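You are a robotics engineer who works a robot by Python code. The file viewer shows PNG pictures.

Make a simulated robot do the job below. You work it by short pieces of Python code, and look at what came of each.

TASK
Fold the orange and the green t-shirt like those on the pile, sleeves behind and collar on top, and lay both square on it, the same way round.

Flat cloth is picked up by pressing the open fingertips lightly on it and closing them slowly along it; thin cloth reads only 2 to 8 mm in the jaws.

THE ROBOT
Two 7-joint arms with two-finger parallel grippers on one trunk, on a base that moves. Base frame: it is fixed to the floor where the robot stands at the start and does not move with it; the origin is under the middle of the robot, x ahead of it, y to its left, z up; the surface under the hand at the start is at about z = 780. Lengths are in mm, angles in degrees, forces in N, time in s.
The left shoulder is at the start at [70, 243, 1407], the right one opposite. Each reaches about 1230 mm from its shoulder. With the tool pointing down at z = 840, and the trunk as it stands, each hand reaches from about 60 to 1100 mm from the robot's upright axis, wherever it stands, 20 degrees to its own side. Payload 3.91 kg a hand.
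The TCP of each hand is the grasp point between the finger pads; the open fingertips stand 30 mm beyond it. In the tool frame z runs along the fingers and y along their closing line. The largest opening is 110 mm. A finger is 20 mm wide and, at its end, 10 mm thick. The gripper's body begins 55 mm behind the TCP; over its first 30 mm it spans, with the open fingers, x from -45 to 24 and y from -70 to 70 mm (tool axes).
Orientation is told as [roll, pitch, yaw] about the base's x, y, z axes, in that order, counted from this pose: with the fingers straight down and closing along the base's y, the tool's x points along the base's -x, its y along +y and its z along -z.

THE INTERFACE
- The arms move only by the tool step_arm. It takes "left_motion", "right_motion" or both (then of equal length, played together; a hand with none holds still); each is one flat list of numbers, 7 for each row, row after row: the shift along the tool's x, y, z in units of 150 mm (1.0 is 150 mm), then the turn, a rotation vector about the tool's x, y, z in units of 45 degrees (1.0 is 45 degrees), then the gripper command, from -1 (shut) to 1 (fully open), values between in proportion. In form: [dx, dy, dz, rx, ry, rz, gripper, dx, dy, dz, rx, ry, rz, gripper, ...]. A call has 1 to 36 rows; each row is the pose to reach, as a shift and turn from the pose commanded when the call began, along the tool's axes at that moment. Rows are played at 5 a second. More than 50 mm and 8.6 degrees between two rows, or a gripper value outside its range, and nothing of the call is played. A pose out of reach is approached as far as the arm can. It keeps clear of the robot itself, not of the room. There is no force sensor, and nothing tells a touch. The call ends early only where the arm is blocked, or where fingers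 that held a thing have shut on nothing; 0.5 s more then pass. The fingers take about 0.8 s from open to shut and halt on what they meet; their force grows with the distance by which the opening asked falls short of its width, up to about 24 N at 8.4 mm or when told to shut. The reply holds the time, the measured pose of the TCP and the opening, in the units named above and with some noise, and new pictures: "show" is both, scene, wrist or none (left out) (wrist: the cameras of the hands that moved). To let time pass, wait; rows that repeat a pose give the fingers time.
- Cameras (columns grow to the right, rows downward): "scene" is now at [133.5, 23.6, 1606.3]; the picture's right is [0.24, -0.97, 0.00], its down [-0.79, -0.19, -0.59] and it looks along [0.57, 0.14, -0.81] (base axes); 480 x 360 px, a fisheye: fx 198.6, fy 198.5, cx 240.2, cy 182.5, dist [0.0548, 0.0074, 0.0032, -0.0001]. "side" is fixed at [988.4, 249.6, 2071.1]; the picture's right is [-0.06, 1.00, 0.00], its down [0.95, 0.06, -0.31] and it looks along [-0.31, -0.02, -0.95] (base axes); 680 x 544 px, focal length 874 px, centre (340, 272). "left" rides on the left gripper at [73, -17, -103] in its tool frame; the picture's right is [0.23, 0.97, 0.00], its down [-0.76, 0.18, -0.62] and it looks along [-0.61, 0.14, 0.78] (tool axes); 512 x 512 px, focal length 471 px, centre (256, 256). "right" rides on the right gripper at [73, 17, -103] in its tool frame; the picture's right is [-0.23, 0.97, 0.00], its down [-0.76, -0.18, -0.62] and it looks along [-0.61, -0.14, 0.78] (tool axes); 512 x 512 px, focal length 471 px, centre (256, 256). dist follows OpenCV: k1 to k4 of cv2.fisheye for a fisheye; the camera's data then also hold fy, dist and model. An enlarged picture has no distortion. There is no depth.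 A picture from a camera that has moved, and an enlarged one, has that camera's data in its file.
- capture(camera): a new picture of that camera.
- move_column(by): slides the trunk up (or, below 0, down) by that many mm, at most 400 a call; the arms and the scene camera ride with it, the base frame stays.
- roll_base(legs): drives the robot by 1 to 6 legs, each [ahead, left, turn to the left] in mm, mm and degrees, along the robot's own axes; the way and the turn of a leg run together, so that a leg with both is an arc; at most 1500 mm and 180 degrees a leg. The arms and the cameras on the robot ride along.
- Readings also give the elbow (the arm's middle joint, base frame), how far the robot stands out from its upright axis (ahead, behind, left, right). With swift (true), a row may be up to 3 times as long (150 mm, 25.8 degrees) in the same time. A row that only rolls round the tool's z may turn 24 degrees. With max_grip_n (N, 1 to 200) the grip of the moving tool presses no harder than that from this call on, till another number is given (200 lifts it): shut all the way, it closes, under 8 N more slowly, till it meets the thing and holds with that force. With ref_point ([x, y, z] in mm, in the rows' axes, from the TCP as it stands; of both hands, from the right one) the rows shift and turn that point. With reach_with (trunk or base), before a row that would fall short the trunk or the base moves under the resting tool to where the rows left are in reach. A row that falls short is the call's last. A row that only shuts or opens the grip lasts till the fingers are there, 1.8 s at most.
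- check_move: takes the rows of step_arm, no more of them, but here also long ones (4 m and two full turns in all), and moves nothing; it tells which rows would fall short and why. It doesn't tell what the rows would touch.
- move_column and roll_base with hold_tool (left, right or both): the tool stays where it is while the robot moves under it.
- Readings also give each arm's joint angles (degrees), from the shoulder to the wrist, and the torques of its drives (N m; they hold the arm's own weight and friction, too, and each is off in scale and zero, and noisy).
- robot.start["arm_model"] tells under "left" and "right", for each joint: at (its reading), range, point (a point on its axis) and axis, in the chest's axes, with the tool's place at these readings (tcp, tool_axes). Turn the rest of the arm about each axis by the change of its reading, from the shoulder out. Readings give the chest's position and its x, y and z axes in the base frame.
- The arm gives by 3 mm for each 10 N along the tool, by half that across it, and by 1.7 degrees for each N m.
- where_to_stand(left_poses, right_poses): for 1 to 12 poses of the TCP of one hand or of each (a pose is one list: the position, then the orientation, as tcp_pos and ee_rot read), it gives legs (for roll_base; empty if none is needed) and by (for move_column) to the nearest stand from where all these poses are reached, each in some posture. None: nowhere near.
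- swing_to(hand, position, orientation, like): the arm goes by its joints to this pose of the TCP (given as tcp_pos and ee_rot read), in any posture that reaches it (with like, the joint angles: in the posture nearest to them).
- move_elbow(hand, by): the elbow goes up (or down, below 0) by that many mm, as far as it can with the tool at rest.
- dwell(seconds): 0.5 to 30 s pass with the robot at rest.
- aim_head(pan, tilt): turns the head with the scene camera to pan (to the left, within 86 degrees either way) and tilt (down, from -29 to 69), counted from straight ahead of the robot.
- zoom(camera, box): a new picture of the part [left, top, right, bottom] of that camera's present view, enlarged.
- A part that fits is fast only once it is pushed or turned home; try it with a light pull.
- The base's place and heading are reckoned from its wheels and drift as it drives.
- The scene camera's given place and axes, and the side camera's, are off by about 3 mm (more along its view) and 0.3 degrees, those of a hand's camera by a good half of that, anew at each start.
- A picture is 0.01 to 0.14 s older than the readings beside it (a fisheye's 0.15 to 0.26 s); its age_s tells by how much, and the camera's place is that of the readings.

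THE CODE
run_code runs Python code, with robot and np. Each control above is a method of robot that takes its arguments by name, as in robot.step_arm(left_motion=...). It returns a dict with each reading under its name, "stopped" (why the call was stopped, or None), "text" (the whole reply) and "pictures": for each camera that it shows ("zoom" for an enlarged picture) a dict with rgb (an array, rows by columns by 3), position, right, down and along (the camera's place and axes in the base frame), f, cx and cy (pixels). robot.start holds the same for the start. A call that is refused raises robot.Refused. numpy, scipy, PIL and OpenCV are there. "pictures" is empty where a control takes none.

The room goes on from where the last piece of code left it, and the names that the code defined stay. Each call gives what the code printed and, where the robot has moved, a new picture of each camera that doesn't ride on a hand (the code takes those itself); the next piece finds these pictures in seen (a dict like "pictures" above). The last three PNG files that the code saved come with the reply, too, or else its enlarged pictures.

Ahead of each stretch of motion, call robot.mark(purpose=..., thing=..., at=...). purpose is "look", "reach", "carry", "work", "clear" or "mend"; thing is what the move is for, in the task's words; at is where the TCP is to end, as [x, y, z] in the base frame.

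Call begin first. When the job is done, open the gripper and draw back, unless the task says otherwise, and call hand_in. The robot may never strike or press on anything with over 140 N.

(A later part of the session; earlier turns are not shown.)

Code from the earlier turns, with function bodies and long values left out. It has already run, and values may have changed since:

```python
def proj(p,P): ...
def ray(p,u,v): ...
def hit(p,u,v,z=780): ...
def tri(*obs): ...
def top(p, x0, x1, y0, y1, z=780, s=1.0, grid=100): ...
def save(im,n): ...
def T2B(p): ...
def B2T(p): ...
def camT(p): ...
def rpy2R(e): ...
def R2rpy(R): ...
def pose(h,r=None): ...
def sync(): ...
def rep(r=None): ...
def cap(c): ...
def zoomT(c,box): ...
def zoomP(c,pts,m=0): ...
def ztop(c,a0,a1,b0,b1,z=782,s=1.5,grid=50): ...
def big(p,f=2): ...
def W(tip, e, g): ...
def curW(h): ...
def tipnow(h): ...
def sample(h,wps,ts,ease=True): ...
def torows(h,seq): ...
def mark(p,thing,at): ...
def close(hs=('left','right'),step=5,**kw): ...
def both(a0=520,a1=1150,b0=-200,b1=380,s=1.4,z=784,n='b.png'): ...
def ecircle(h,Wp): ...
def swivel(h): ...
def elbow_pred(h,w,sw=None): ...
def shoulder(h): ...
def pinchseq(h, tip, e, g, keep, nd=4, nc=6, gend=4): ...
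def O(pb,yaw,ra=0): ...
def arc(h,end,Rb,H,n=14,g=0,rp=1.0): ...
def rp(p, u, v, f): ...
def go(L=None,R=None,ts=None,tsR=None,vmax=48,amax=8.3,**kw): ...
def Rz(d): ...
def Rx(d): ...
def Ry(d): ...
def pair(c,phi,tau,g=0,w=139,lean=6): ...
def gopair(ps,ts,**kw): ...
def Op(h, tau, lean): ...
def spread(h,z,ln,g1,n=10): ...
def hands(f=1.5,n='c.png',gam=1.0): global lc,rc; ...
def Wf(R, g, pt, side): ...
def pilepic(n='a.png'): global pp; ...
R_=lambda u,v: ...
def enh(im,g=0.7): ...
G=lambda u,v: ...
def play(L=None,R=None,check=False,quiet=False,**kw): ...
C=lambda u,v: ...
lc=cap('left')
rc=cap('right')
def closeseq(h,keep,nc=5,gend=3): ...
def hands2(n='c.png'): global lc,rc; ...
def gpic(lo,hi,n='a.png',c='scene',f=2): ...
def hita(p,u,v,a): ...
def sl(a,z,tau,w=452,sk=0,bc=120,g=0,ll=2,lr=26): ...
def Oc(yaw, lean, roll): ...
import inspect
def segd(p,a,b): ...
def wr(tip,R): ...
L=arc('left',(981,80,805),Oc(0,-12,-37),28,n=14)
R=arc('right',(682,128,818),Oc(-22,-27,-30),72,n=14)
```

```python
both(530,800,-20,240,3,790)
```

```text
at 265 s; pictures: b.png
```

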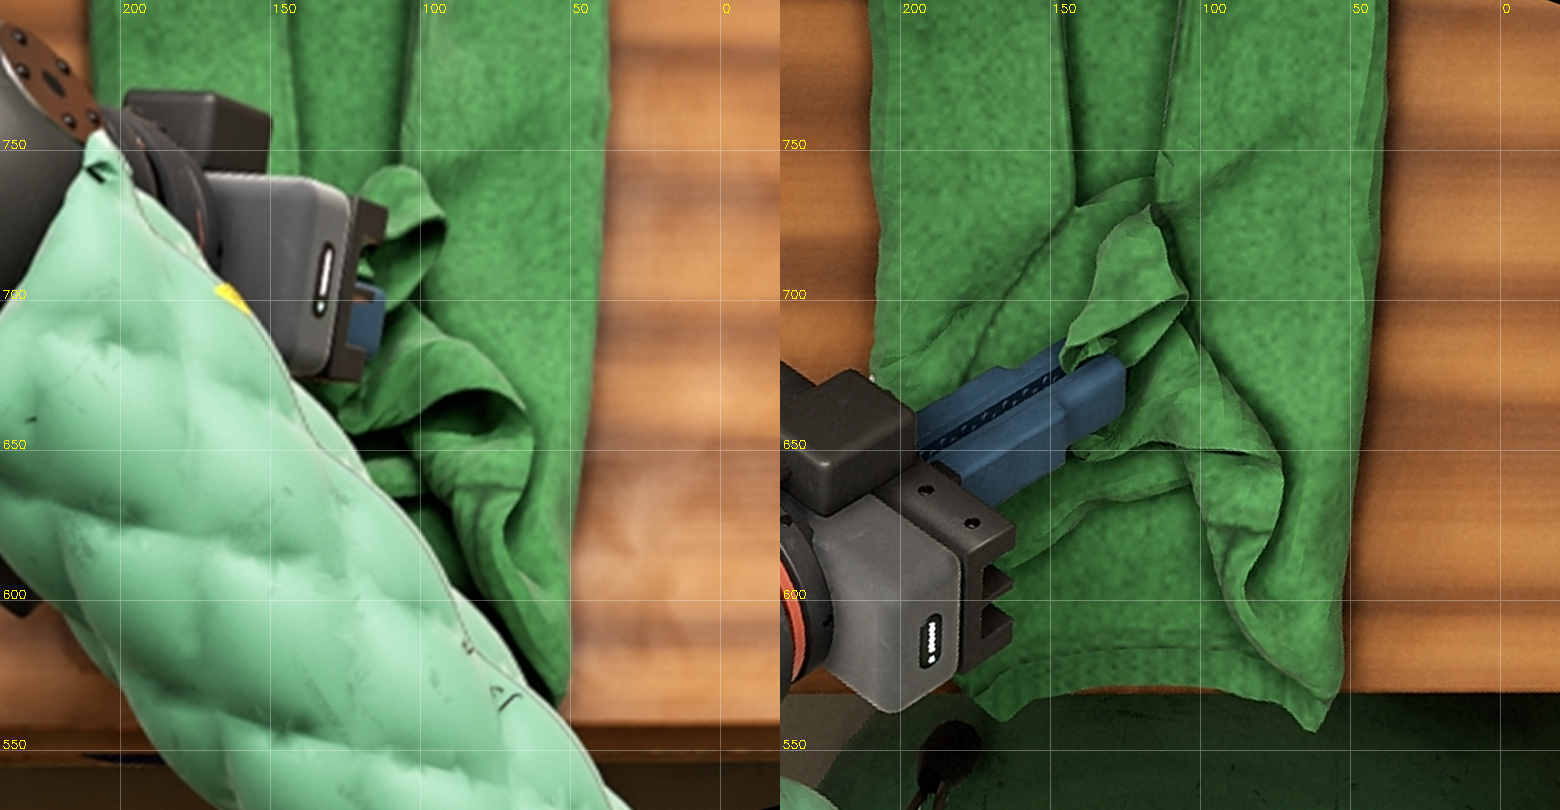

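```python
L=arc('left',(981,-8,800),Oc(0,-12,4),26,n=12)
R=arc('right',(685,-86,793),Oc(30,-12,4),62,n=12)
play(L,R,check=True)
mark('mend','green t-shirt: open right flap to refold it',(682,-90,822))
r=play(L,R)
rep()
both(520,1060,-160,420,1.4,786)
hands()
```

```text
left rows 12 max step 16.3 mm 4.2 deg
right rows 12 max step 37.3 mm 6.2 deg
every row is in reach
t 268.4
left tip [981.8  -9.8 798.2] err [ 0.8 -1.8 -1.8] [  4.4 -11.8  -1. ] open 2.6 elb [ 585.  320. 1148.] q [49, -12, -63, 39, 26, -74, 50] tau [44.64, -12.93, 3.03, 12.33, -0.38, -0.13, 0.2]
right tip [686.4 -86.  791.6] err [ 1.4  0.  -1.4] [  4.  -12.1  28.9] open 3.6 elb [ 183. -306. 1020.] q [-4, 34, -18, 109, 36, -81, -5] tau [20.7, 21.32, 6.65, 15.44, 0.06, 0.84, 0.13]
t 268.4 stopped None
left [975.6 -11.9 827.5] [  4.4 -11.8  -1. ] open 2.6 elbow [ 585.  320. 1148.] q [49, -12, -63, 39, 26, -74, 50] tau [44.64, -12.93, 3.03, 12.33, -0.38, -0.13, 0.2]
right [682.  -90.8 820.9] [  4.  -12.1  28.9] open 3.6 elbow [ 183. -306. 1020.] q [-4, 34, -18, 109, 36, -81, -5] tau [20.7, 21.32, 6.65, 15.44, 0.06, 0.84, 0.13]
at 268 s; pictures: scene, side, b.png, c.png
```

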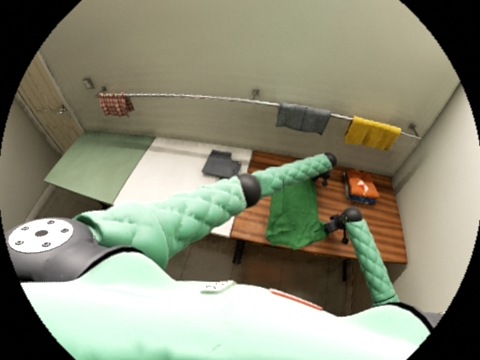

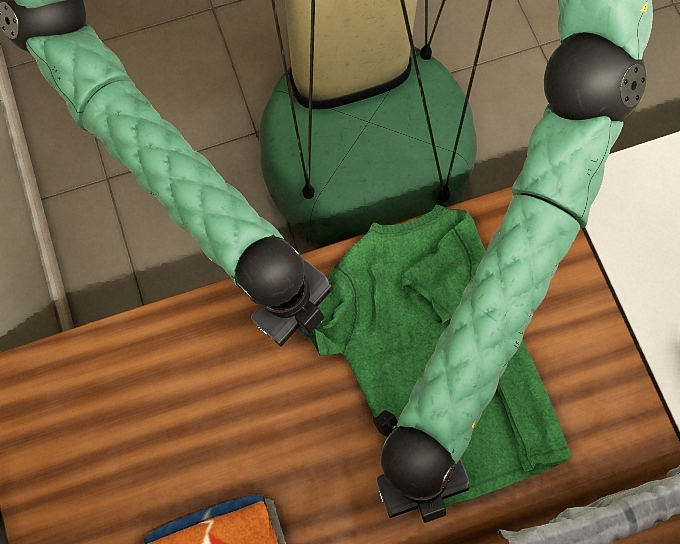

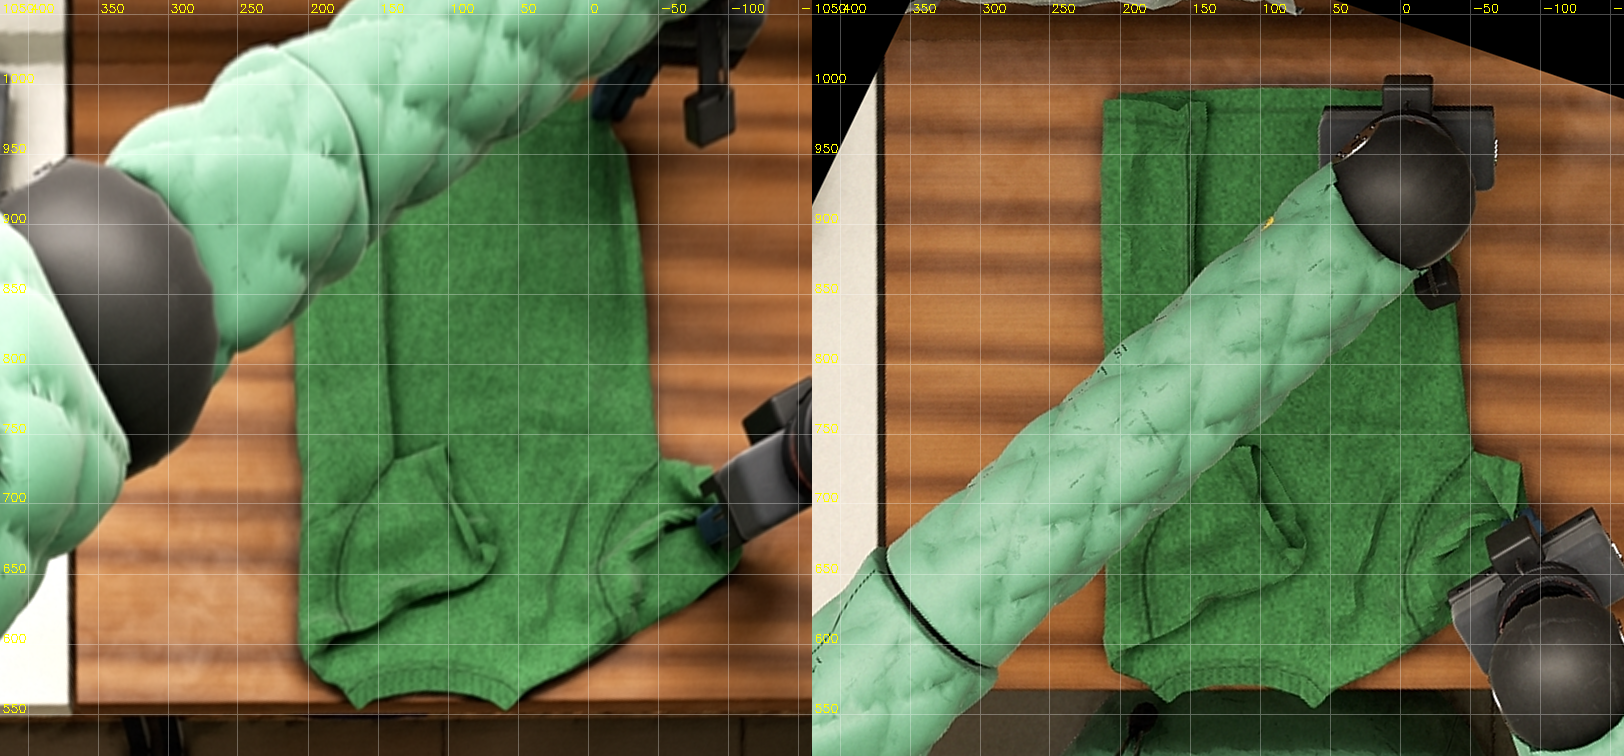

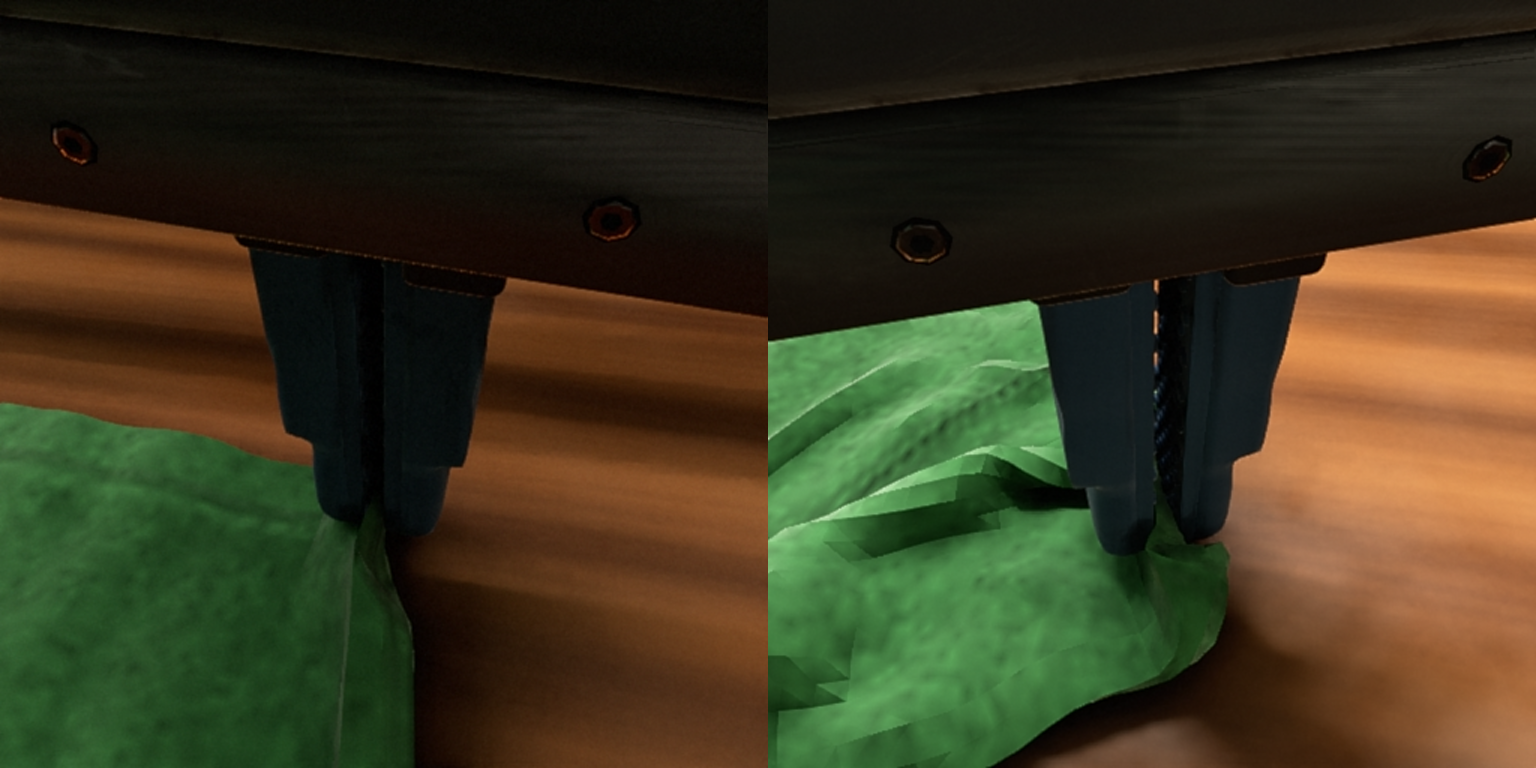

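```python
Rw=[W((684,-62,826),Oc(22,-14,-12),0),W((683,-5,838),Oc(5,-20,-25),0),W((682,75,834),Oc(-14,-25,-30),0),W((682,133,815),Oc(-22,-27,-30),0)]
Lw=[W((981,-8,802),Oc(0,-12,0),0),W((981,-4,806),Oc(0,-12,-8),0),W((981,25,820),Oc(0,-12,-25),0),W((981,78,805),Oc(0,-12,-37),0)]
go(Lw,Rw,[3,6,10,15],check=True)
mark('work','green t-shirt: fold right side in',(675,150,838))
r=go(Lw,Rw,[3,6,10,15])
rep()
both(520,1060,-160,420,1.4,790)
hands()
```

```text
left rows 15 max step 15.9 mm 4.7 deg
right rows 15 max step 23.8 mm 7.5 deg
every row is in reach
t 272.4
left tip [981.8  78.3 803.7] err [ 0.8  0.3 -1.3] [-37.5  -9.4   7.4] open 2.6 elb [ 522.  490. 1056.] q [36, 5, -47, 61, 54, -54, 32] tau [41.39, -4.23, 3.07, 14.26, 0.51, 0.35, 0.15]
right tip [682.8 133.6 814.3] err [ 0.8  0.6 -0.7] [-33.  -23.3  -7.5] open 3.4 elb [218. -33. 937.] q [1, 4, -36, 102, -36, -106, 42] tau [20.33, -12.34, -0.31, 14.54, -0.6, 0.64, -0.1]
t 272.4 stopped None
left [975.6  96.  827.2] [-37.5  -9.4   7.4] open 2.6 elbow [ 522.  490. 1056.] q [36, 5, -47, 61, 54, -54, 32] tau [41.39, -4.23, 3.07, 14.26, 0.51, 0.35, 0.15]
right [675.1 151.1 837.4] [-33.  -23.3  -7.5] open 3.4 elbow [218. -33. 937.] q [1, 4, -36, 102, -36, -106, 42] tau [20.33, -12.34, -0.31, 14.54, -0.6, 0.64, -0.1]
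at 272 s; pictures: scene, side, b.png, c.png
```

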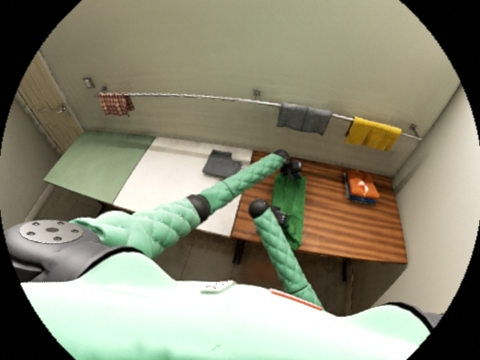

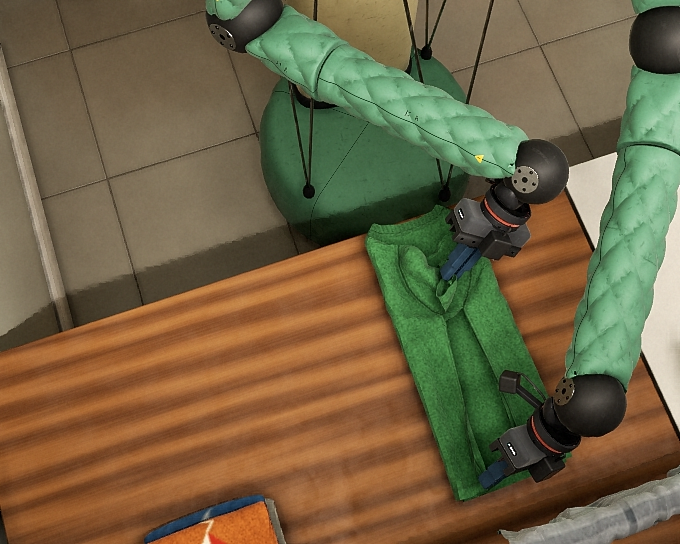

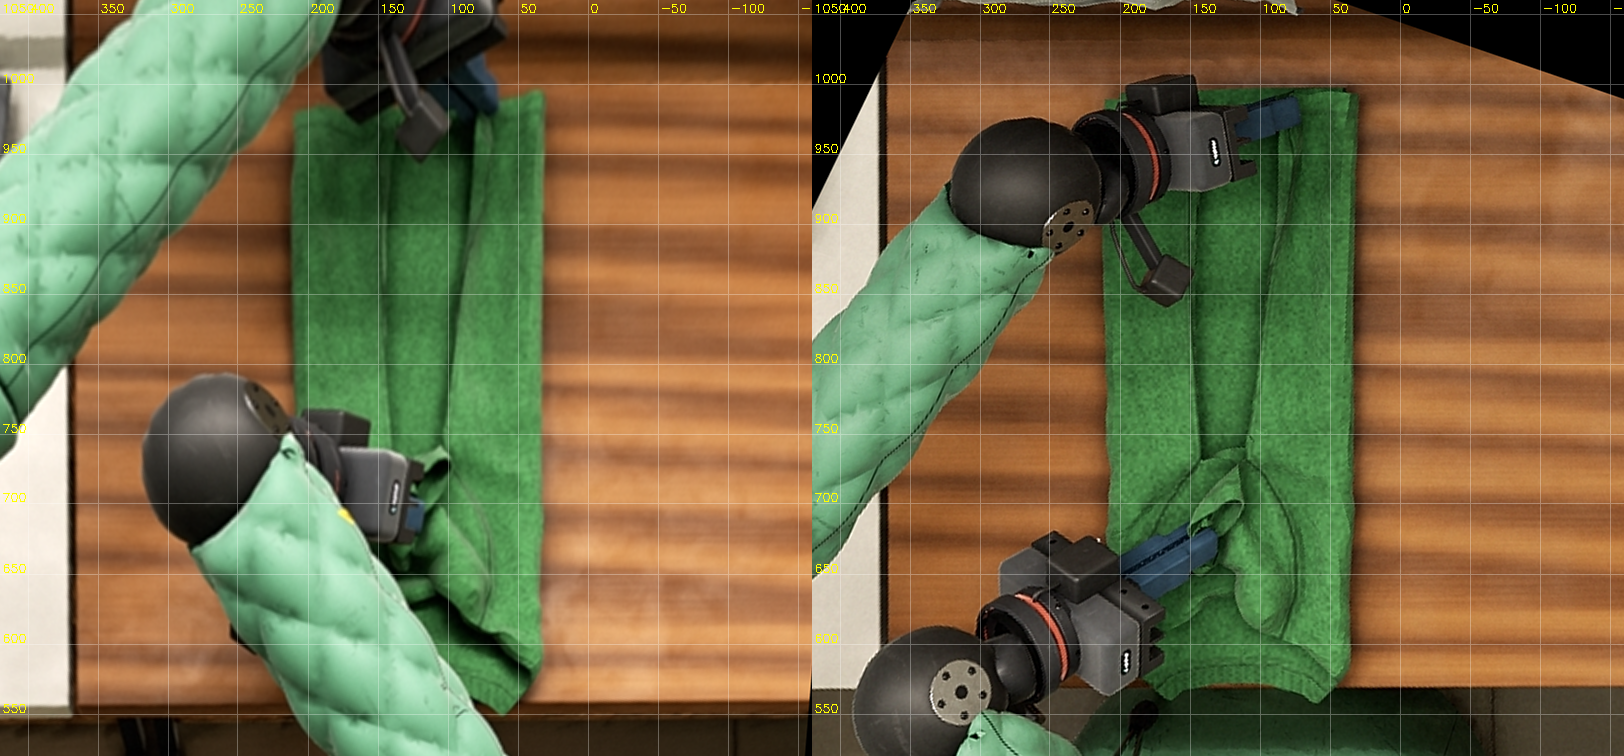

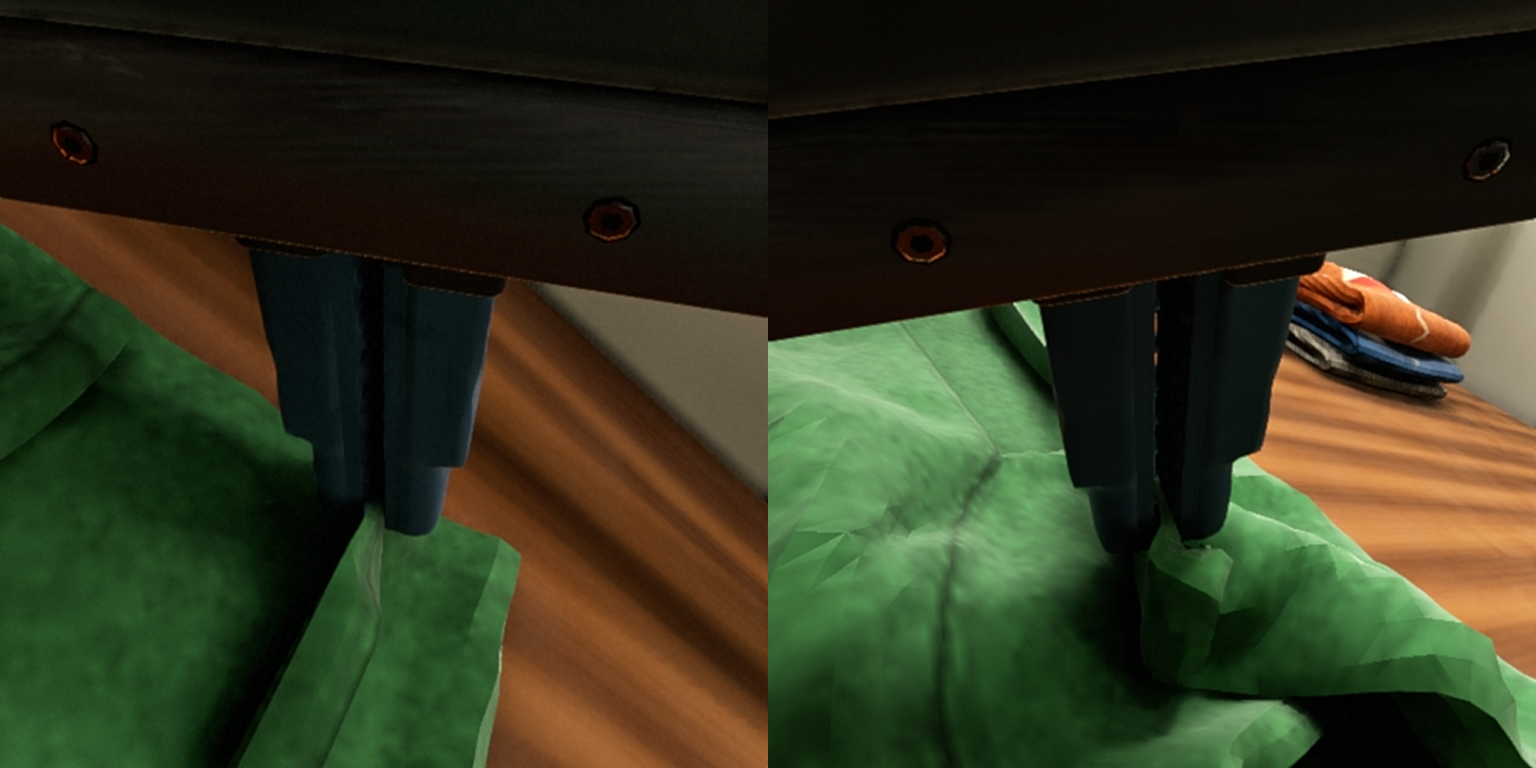

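```python
mark('work','green t-shirt: lay right flap down',(676,165,828))
RL=Oc(0,-12,-40); RR=Oc(-22,-27,-36)
r=go([W((981,90,797),RL,0),W((981,89,802),RL,17),W((981,93,802),RL,18)],
     [W((680,148,805),RR,0),W((680,147,809),RR,17),W((681,151,809),RR,18)],[3,5,6])
mark('reach','green t-shirt: both hem corners',(984,49,845))
Lw=[W((981,128,805),Oc(-3,-12,-38),20),W((975,175,835),Oc(-35,-10,-20),28),W((978,192,830),Op('left',-6,6),34),W((983,194,815),Op('left',0,6),34)]
Rw=[W((684,185,813),Oc(-20,-27,-34),20),W((720,165,865),Oc(5,-20,-18),28),W((870,85,865),Oc(55,-10,-8),34),W((983,54,815),Op('right',0,6),34)]
go(Lw,Rw,[2,6,13,18],tsR=[2,6,12,18],check=True)
r=go(Lw,Rw,[2,6,13,18],tsR=[2,6,12,18])
rep()
both(520,1060,-160,420,1.4,790)
hands()
```

```text
t 274.3
left tip [981.8  93.  800.9] err [ 0.8 -0.  -1.1] [-40.7  -9.    7.9] open 17.9 elb [ 514.  500. 1049.] q [35, 6, -45, 61, 57, -53, 28] tau [41.3, -1.82, 3.53, 14.46, 0.24, 0.48, 0.14]
right tip [682.1 151.  808.1] err [ 1.1  0.  -0.9] [-39.4 -21.5  -5.4] open 18.5 elb [195.  42. 938.] q [-2, -4, -31, 97, -49, -104, 35] tau [19.19, -15.16, -2.95, 15.99, -1.01, 0.72, -0.14]
left rows 26 max step 14.6 mm 8.0 deg
right rows 26 max step 26.9 mm 7.0 deg
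every row is in reach
t 281.1
left tip [983.6 193.  813.8] err [ 0.6 -1.  -1.2] [  0.   -6.1 -90.1] open 33.0 elb [ 609.  544. 1151.] q [51, 12, -70, 60, 56, -75, -46] tau [47.68, 0.5, 8.64, 9.2, -0.15, 0.01, 0.25]
right tip [983.6  53.8 814.5] err [ 0.6 -0.2 -0.5] [ 0.1 -6.2 89.7] open 34.3 elb [ 499. -130. 1056.] q [34, 14, -30, 68, 33, -90, -69] tau [51.05, 1.71, 5.64, 14.36, 0.03, 0.38, -0.01]
t 281.1 stopped None
left [983.6 196.2 843.6] [  0.   -6.1 -90.1] open 33.0 elbow [ 609.  544. 1151.] q [51, 12, -70, 60, 56, -75, -46] tau [47.68, 0.5, 8.64, 9.2, -0.15, 0.01, 0.25]
right [983.7  50.6 844.3] [ 0.1 -6.2 89.7] open 34.3 elbow [ 499. -130. 1056.] q [34, 14, -30, 68, 33, -90, -69] tau [51.05, 1.71, 5.64, 14.36, 0.03, 0.38, -0.01]
at 281 s; pictures: scene, side, b.png, c.png
```

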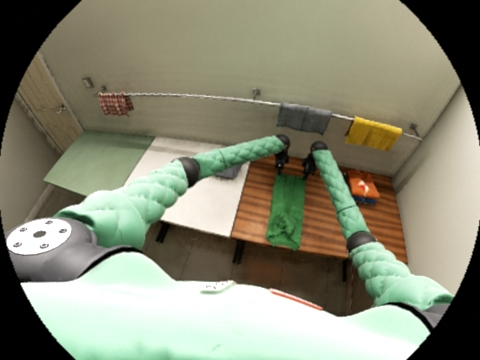

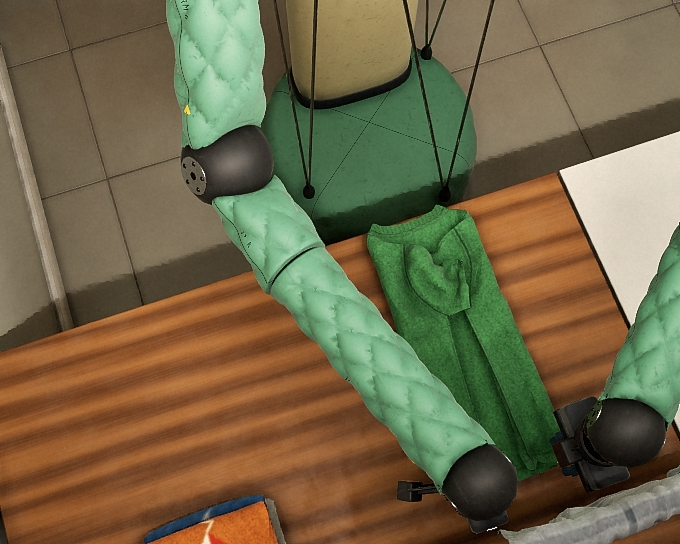

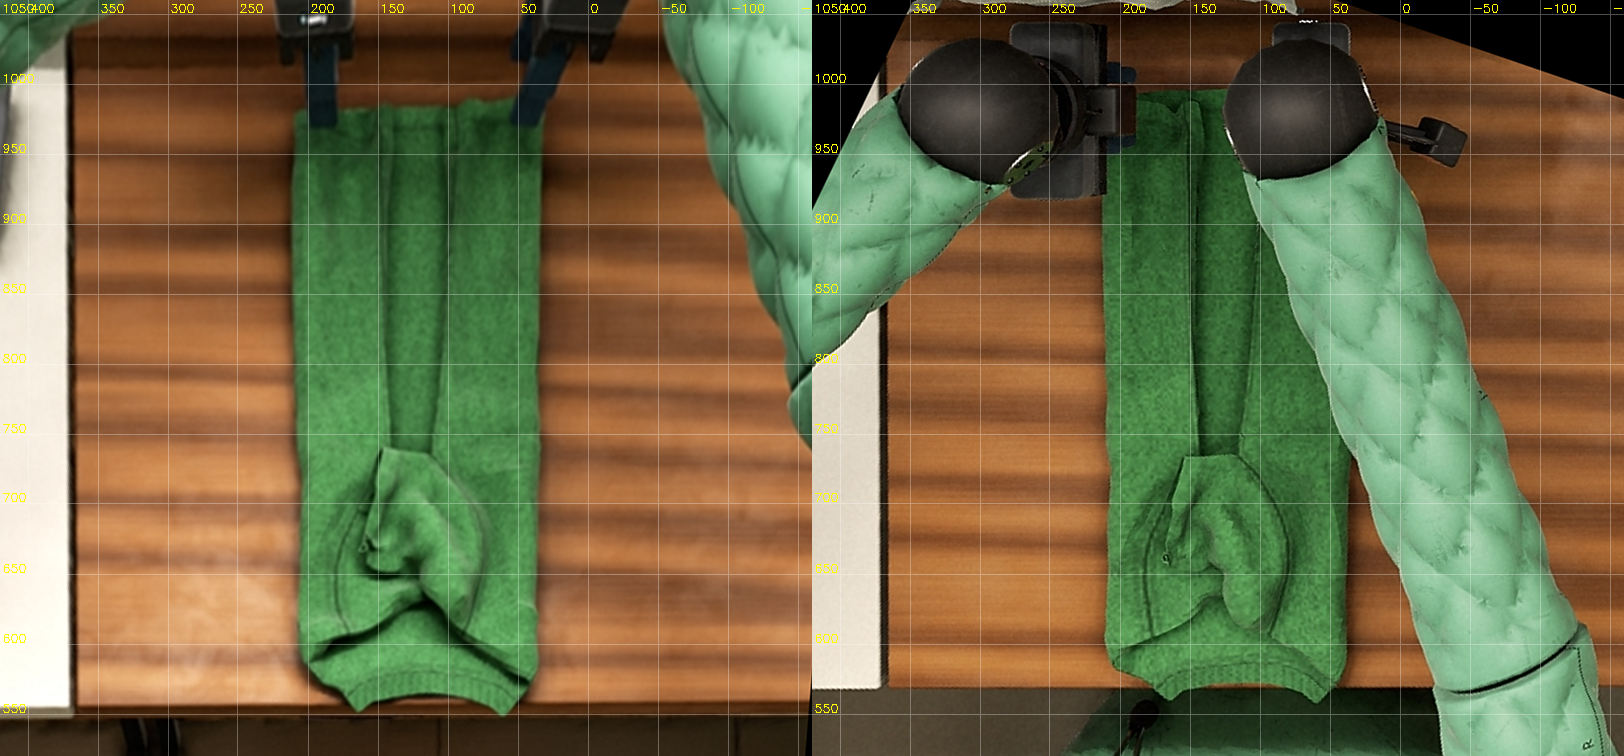

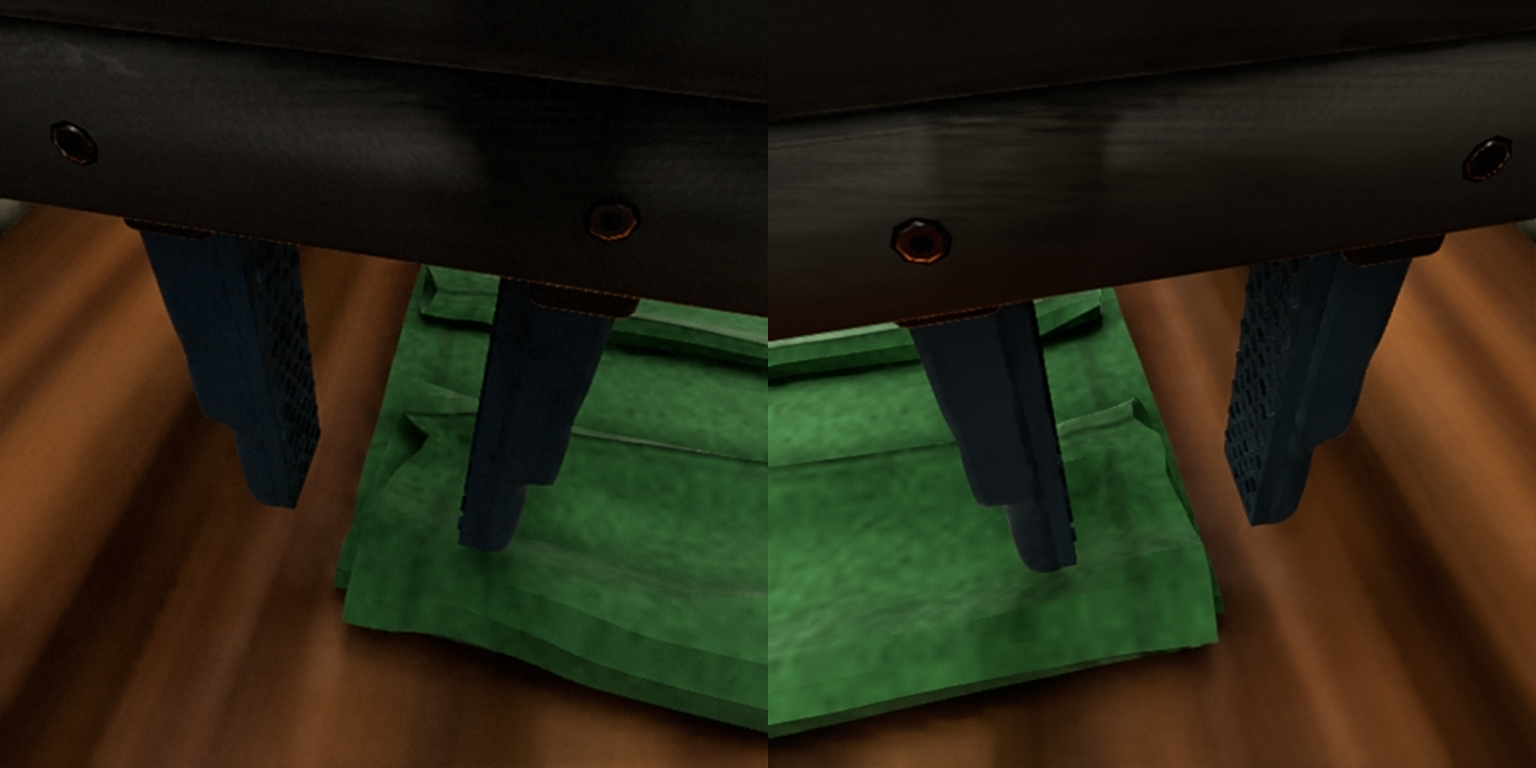

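```python
both(540,770,20,230,3.5,795)
A=top(lc,940,1030,130,240,783,6,grid=10)
B=top(rc,940,1030,10,120,783,6,grid=10)
save(np.hstack([A,B]),'a.png')
```

```text
at 281 s; pictures: b.png, a.png
```

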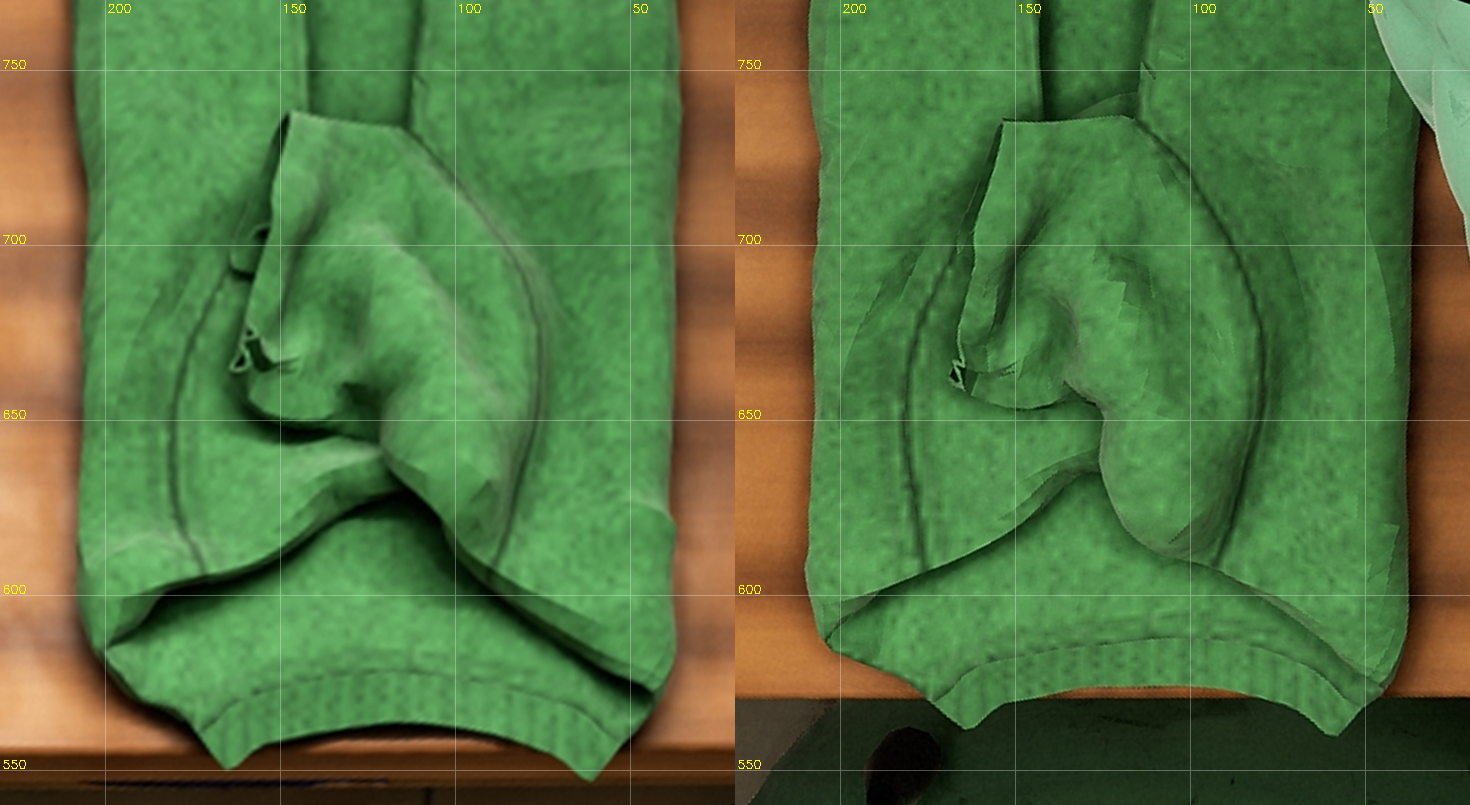

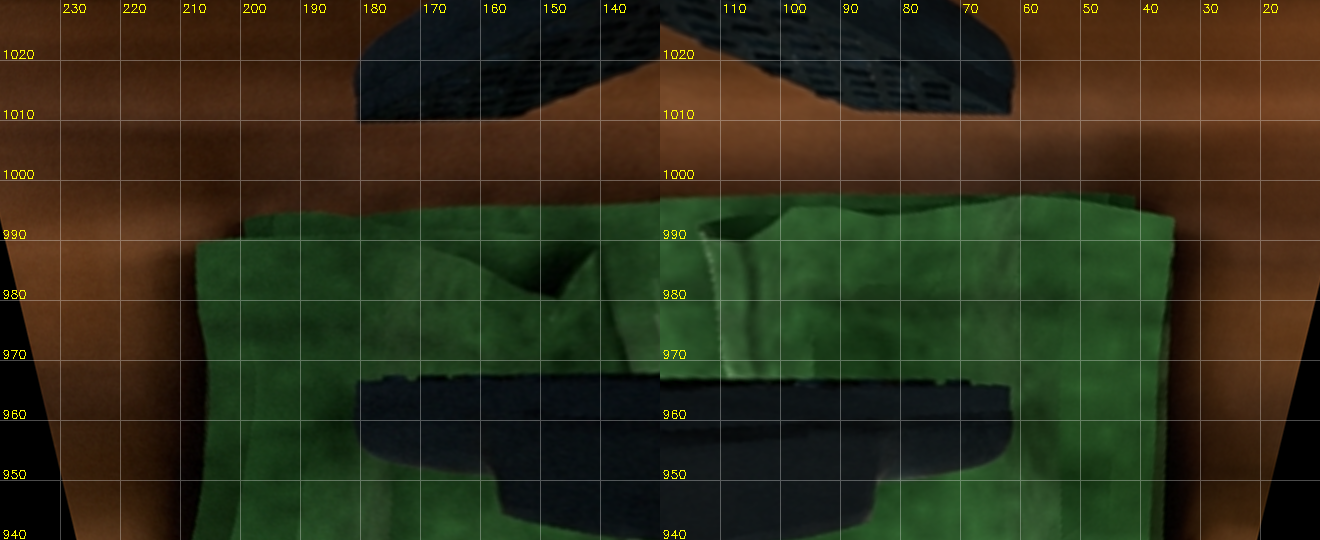

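```python
mark('reach','green t-shirt: pinch both hem corners',(976,50,811))
L=pinchseq('left',(985,194,781.8),Op('left',4,6),28,(-1,0,0),nd=4,nc=6,gend=5)
R=pinchseq('right',(987,54,781.3),Op('right',4,6),28,(-1,0,0),nd=4,nc=6,gend=5)
r=play(L,R)
rep()
hands()
```

```text
t 288.7
left tip [975.7 192.8 783.6] err [ 2.2 -1.2  1.8] [ -4.2  -5.9 -89.7] open 6.2 elb [ 607.  521. 1144.] q [51, 9, -69, 54, 58, -76, -49] tau [42.29, 2.01, 4.59, 6.94, -0.05, -0.31, 0.26]
right tip [977.6  54.  783.7] err [ 2.1 -0.   2.4] [ 4.  -6.2 89.4] open 6.2 elb [ 507. -118. 1059.] q [35, 13, -31, 62, 34, -90, -70] tau [45.86, 0.82, 4.36, 11.57, 0.07, 0.25, -0.04]
t 288.7 stopped None
left [977.9 195.9 813.4] [ -4.2  -5.9 -89.7] open 6.2 elbow [ 607.  521. 1144.] q [51, 9, -69, 54, 58, -76, -49] tau [42.29, 2.01, 4.59, 6.94, -0.05, -0.31, 0.26]
right [979.6  50.7 813.5] [ 4.  -6.2 89.4] open 6.2 elbow [ 507. -118. 1059.] q [35, 13, -31, 62, 34, -90, -70] tau [45.86, 0.82, 4.36, 11.57, 0.07, 0.25, -0.04]
at 289 s; pictures: scene, side, c.png
```

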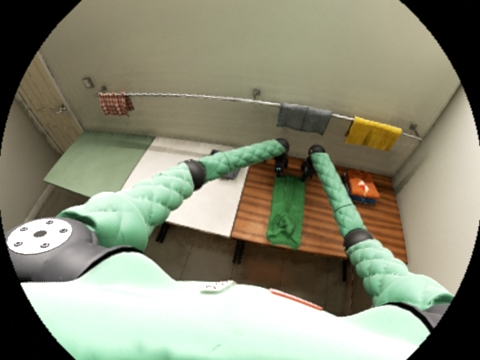

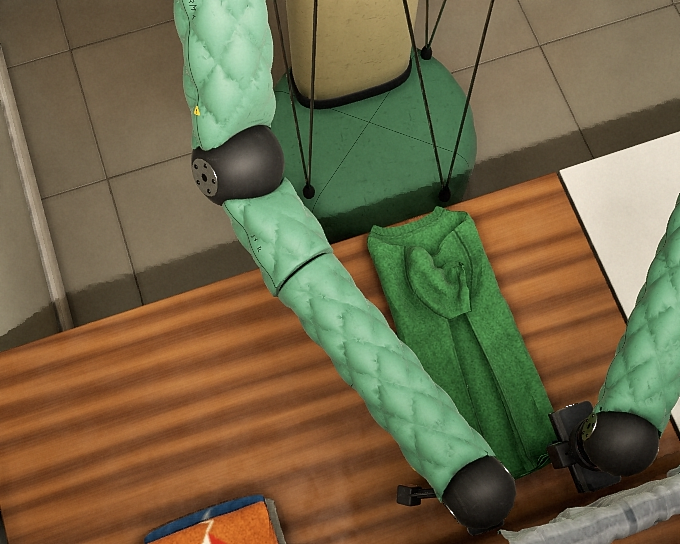

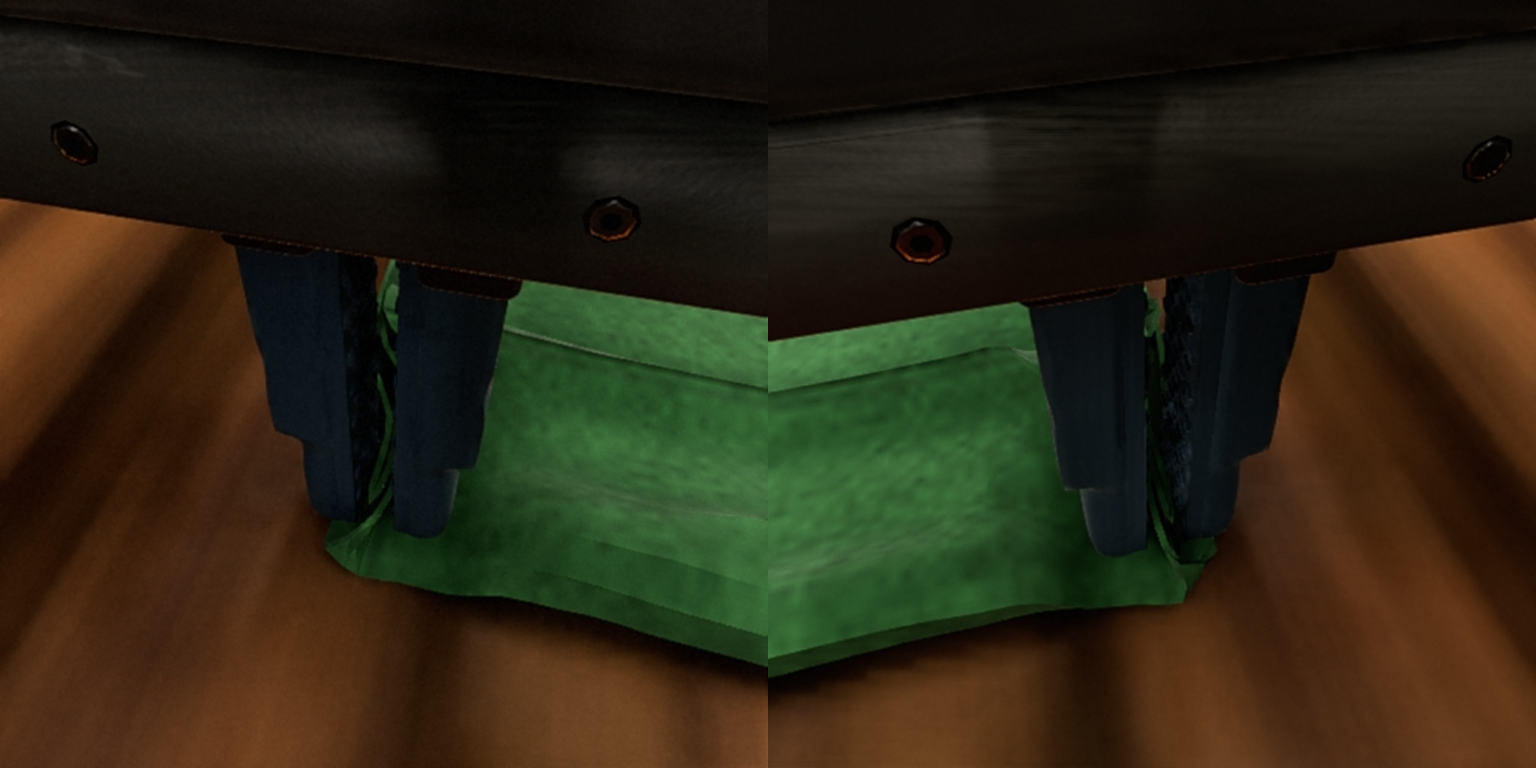

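```python
L=arc('left',(618,193,818),Op('left',-42,6),108,n=18,rp=1.6)
R=arc('right',(616,55,818),Op('right',-42,6),108,n=18,rp=1.6)
play(L,R,check=True)
for s in L[:6]: print(np.round(s[0]-220*s[1][:,2]))
mark('work','green t-shirt: fold hem half over',(596,52,840))
r=play(L,R)
rep()
both(520,900,-30,280,2.2,795)
hands()
```

```text
left rows 18 max step 40.1 mm 4.0 deg
right rows 18 max step 40.6 mm 4.0 deg
every row is in reach
[ 973.  217. 1012.]
[ 954.  217. 1025.]
[ 932.  217. 1040.]
[ 905.  217. 1055.]
[ 872.  217. 1070.]
[ 834.  217. 1084.]
t 293.3
left tip [618.  192.2 817.5] err [-0.  -0.8 -0.5] [ 42.2  -4.5 -94. ] open 3.1 elb [ 421.  710. 1052.] q [29, 30, -89, 115, -13, -79, 1] tau [21.99, 7.6, 5.33, 14.71, -1.03, -0.06, 0.15]
right tip [617.3  54.8 817.8] err [ 1.3 -0.2 -0.2] [-42.1  -4.4  93.9] open 3.4 elb [  69. -269. 1011.] q [-17, 30, -30, 122, -8, -55, -46] tau [7.69, 12.89, 5.39, 16.24, -0.66, 1.27, -0.15]
t 293.3 stopped None
left [598.  195.3 839.7] [ 42.2  -4.5 -94. ] open 3.1 elbow [ 421.  710. 1052.] q [29, 30, -89, 115, -13, -79, 1] tau [21.99, 7.6, 5.33, 14.71, -1.03, -0.06, 0.15]
right [597.3  51.7 840. ] [-42.1  -4.4  93.9] open 3.4 elbow [  69. -269. 1011.] q [-17, 30, -30, 122, -8, -55, -46] tau [7.69, 12.89, 5.39, 16.24, -0.66, 1.27, -0.15]
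at 293 s; pictures: scene, side, b.png, c.png
```

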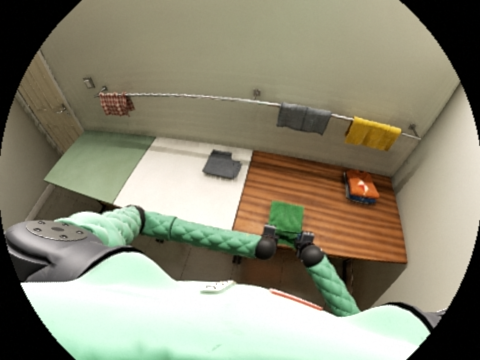

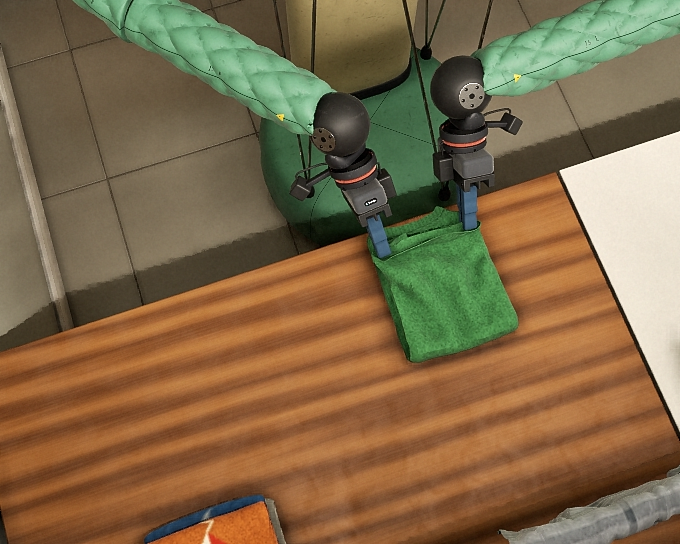

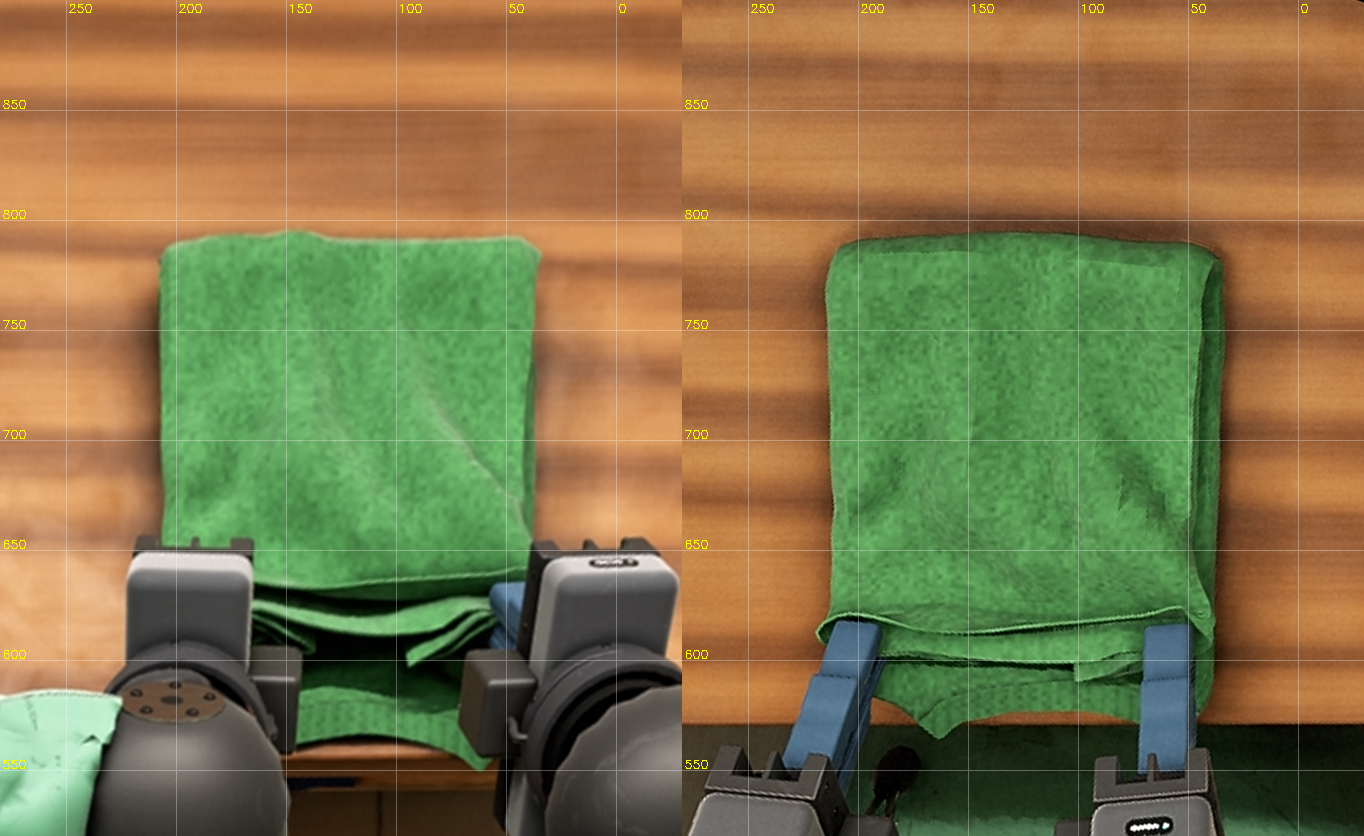

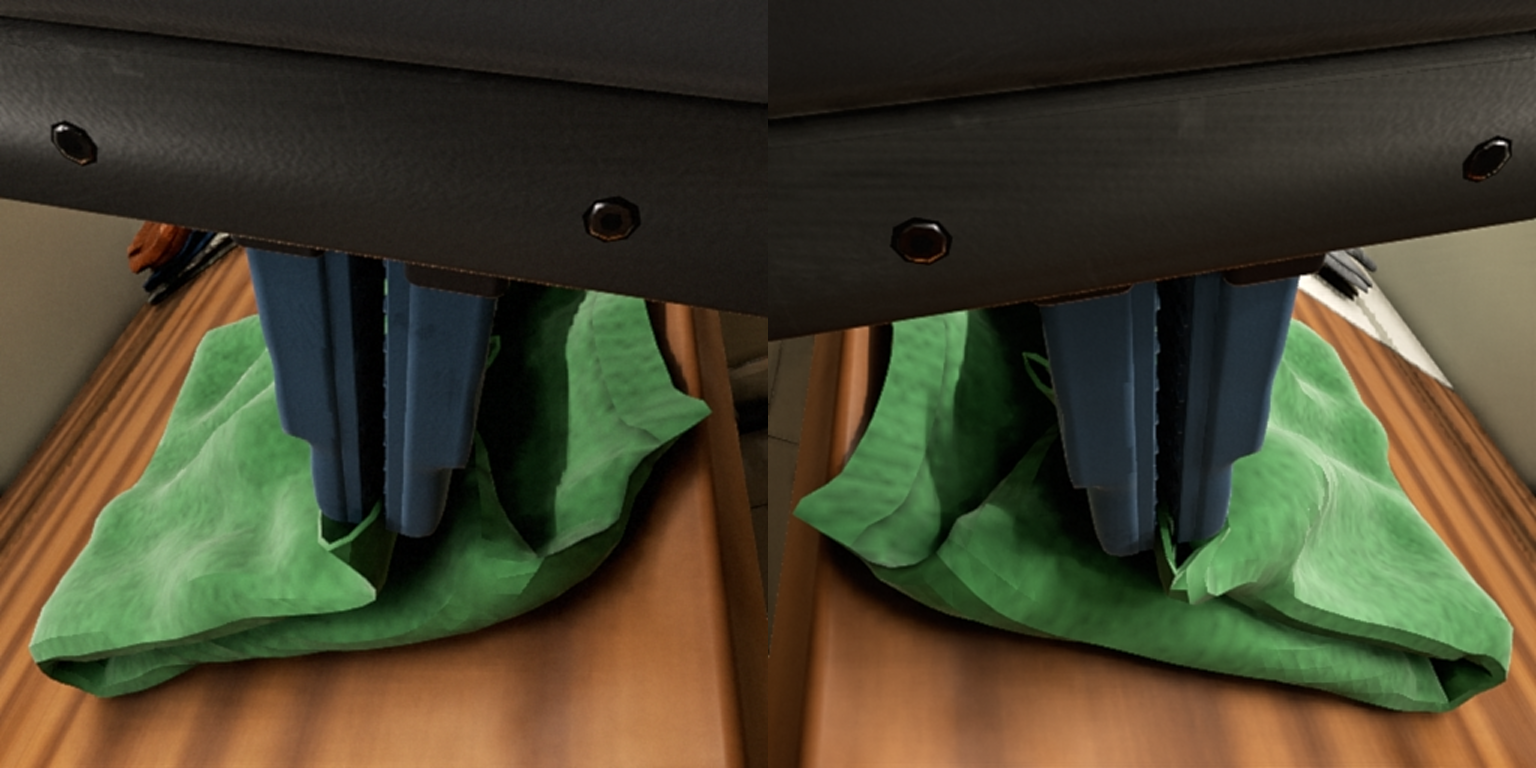

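```python
mark('work','green t-shirt: lay hem on the shoulders',(578,52,826))
def two(a,z,tau,g,bl=193,br=55,da=0): return W((a+da,bl,z),Op('left',tau,6),g),W((a-da,br,z),Op('right',tau,6),g)
def gotwo(ps,ts,**kw): return go([p[0] for p in ps],[p[1] for p in ps],ts,**kw)
r=gotwo([two(599,805,-50,0,da=1),two(600,809,-50,16,da=1),two(596,809,-50,17,da=1)],[3,5,6])
mark('clear','green t-shirt: let go of hem',(660,52,870))
r=gotwo([two(570,809,-50,18),two(575,840,-38,28),two(640,848,-18,40),two(672,832,-6,44)],[2,4,7,10])
rep()
both(520,900,-30,280,2.2,795)
hands()
```

```text
t 295.7
left tip [597.4 192.5 807.9] err [ 0.4 -0.5 -1.1] [ 49.9  -3.8 -94.6] open 17.4 elb [ 403.  708. 1042.] q [27, 30, -92, 113, -24, -79, 4] tau [18.19, 7.05, 2.66, 14.87, -0.83, -0.22, -0.02]
right tip [596.2  55.  808.2] err [ 1.2  0.  -0.8] [-50.3  -3.8  94.6] open 16.9 elb [  19. -253. 1017.] q [-23, 28, -28, 120, -20, -44, -42] tau [2.11, 10.99, 2.26, 15.96, -0.41, 1.31, 0.05]
t 298.2
left tip [672.1 192.1 831. ] err [ 0.1 -0.9 -1. ] [  5.9  -6.1 -90.7] open 43.4 elb [ 485.  691. 1085.] q [36, 28, -77, 107, 37, -82, -16] tau [29.43, 6.23, 7.38, 13.11, -0.08, 0.18, 0.08]
right tip [673.2  55.1 831.4] err [ 1.2  0.1 -0.6] [-5.9 -5.9 90.6] open 43.7 elb [ 231. -244.  989.] q [3, 27, -29, 114, 26, -93, -54] tau [21.62, 10.45, 5.02, 15.31, -0.02, 0.92, -0.12]
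t 298.2 stopped None
left [669.  195.3 860.7] [  5.9  -6.1 -90.7] open 43.4 elbow [ 485.  691. 1085.] q [36, 28, -77, 107, 37, -82, -16] tau [29.43, 6.23, 7.38, 13.11, -0.08, 0.18, 0.08]
right [670.1  52.  861.1] [-5.9 -5.9 90.6] open 43.7 elbow [ 231. -244.  989.] q [3, 27, -29, 114, 26, -93, -54] tau [21.62, 10.45, 5.02, 15.31, -0.02, 0.92, -0.12]
at 298 s; pictures: scene, side, b.png, c.png
```

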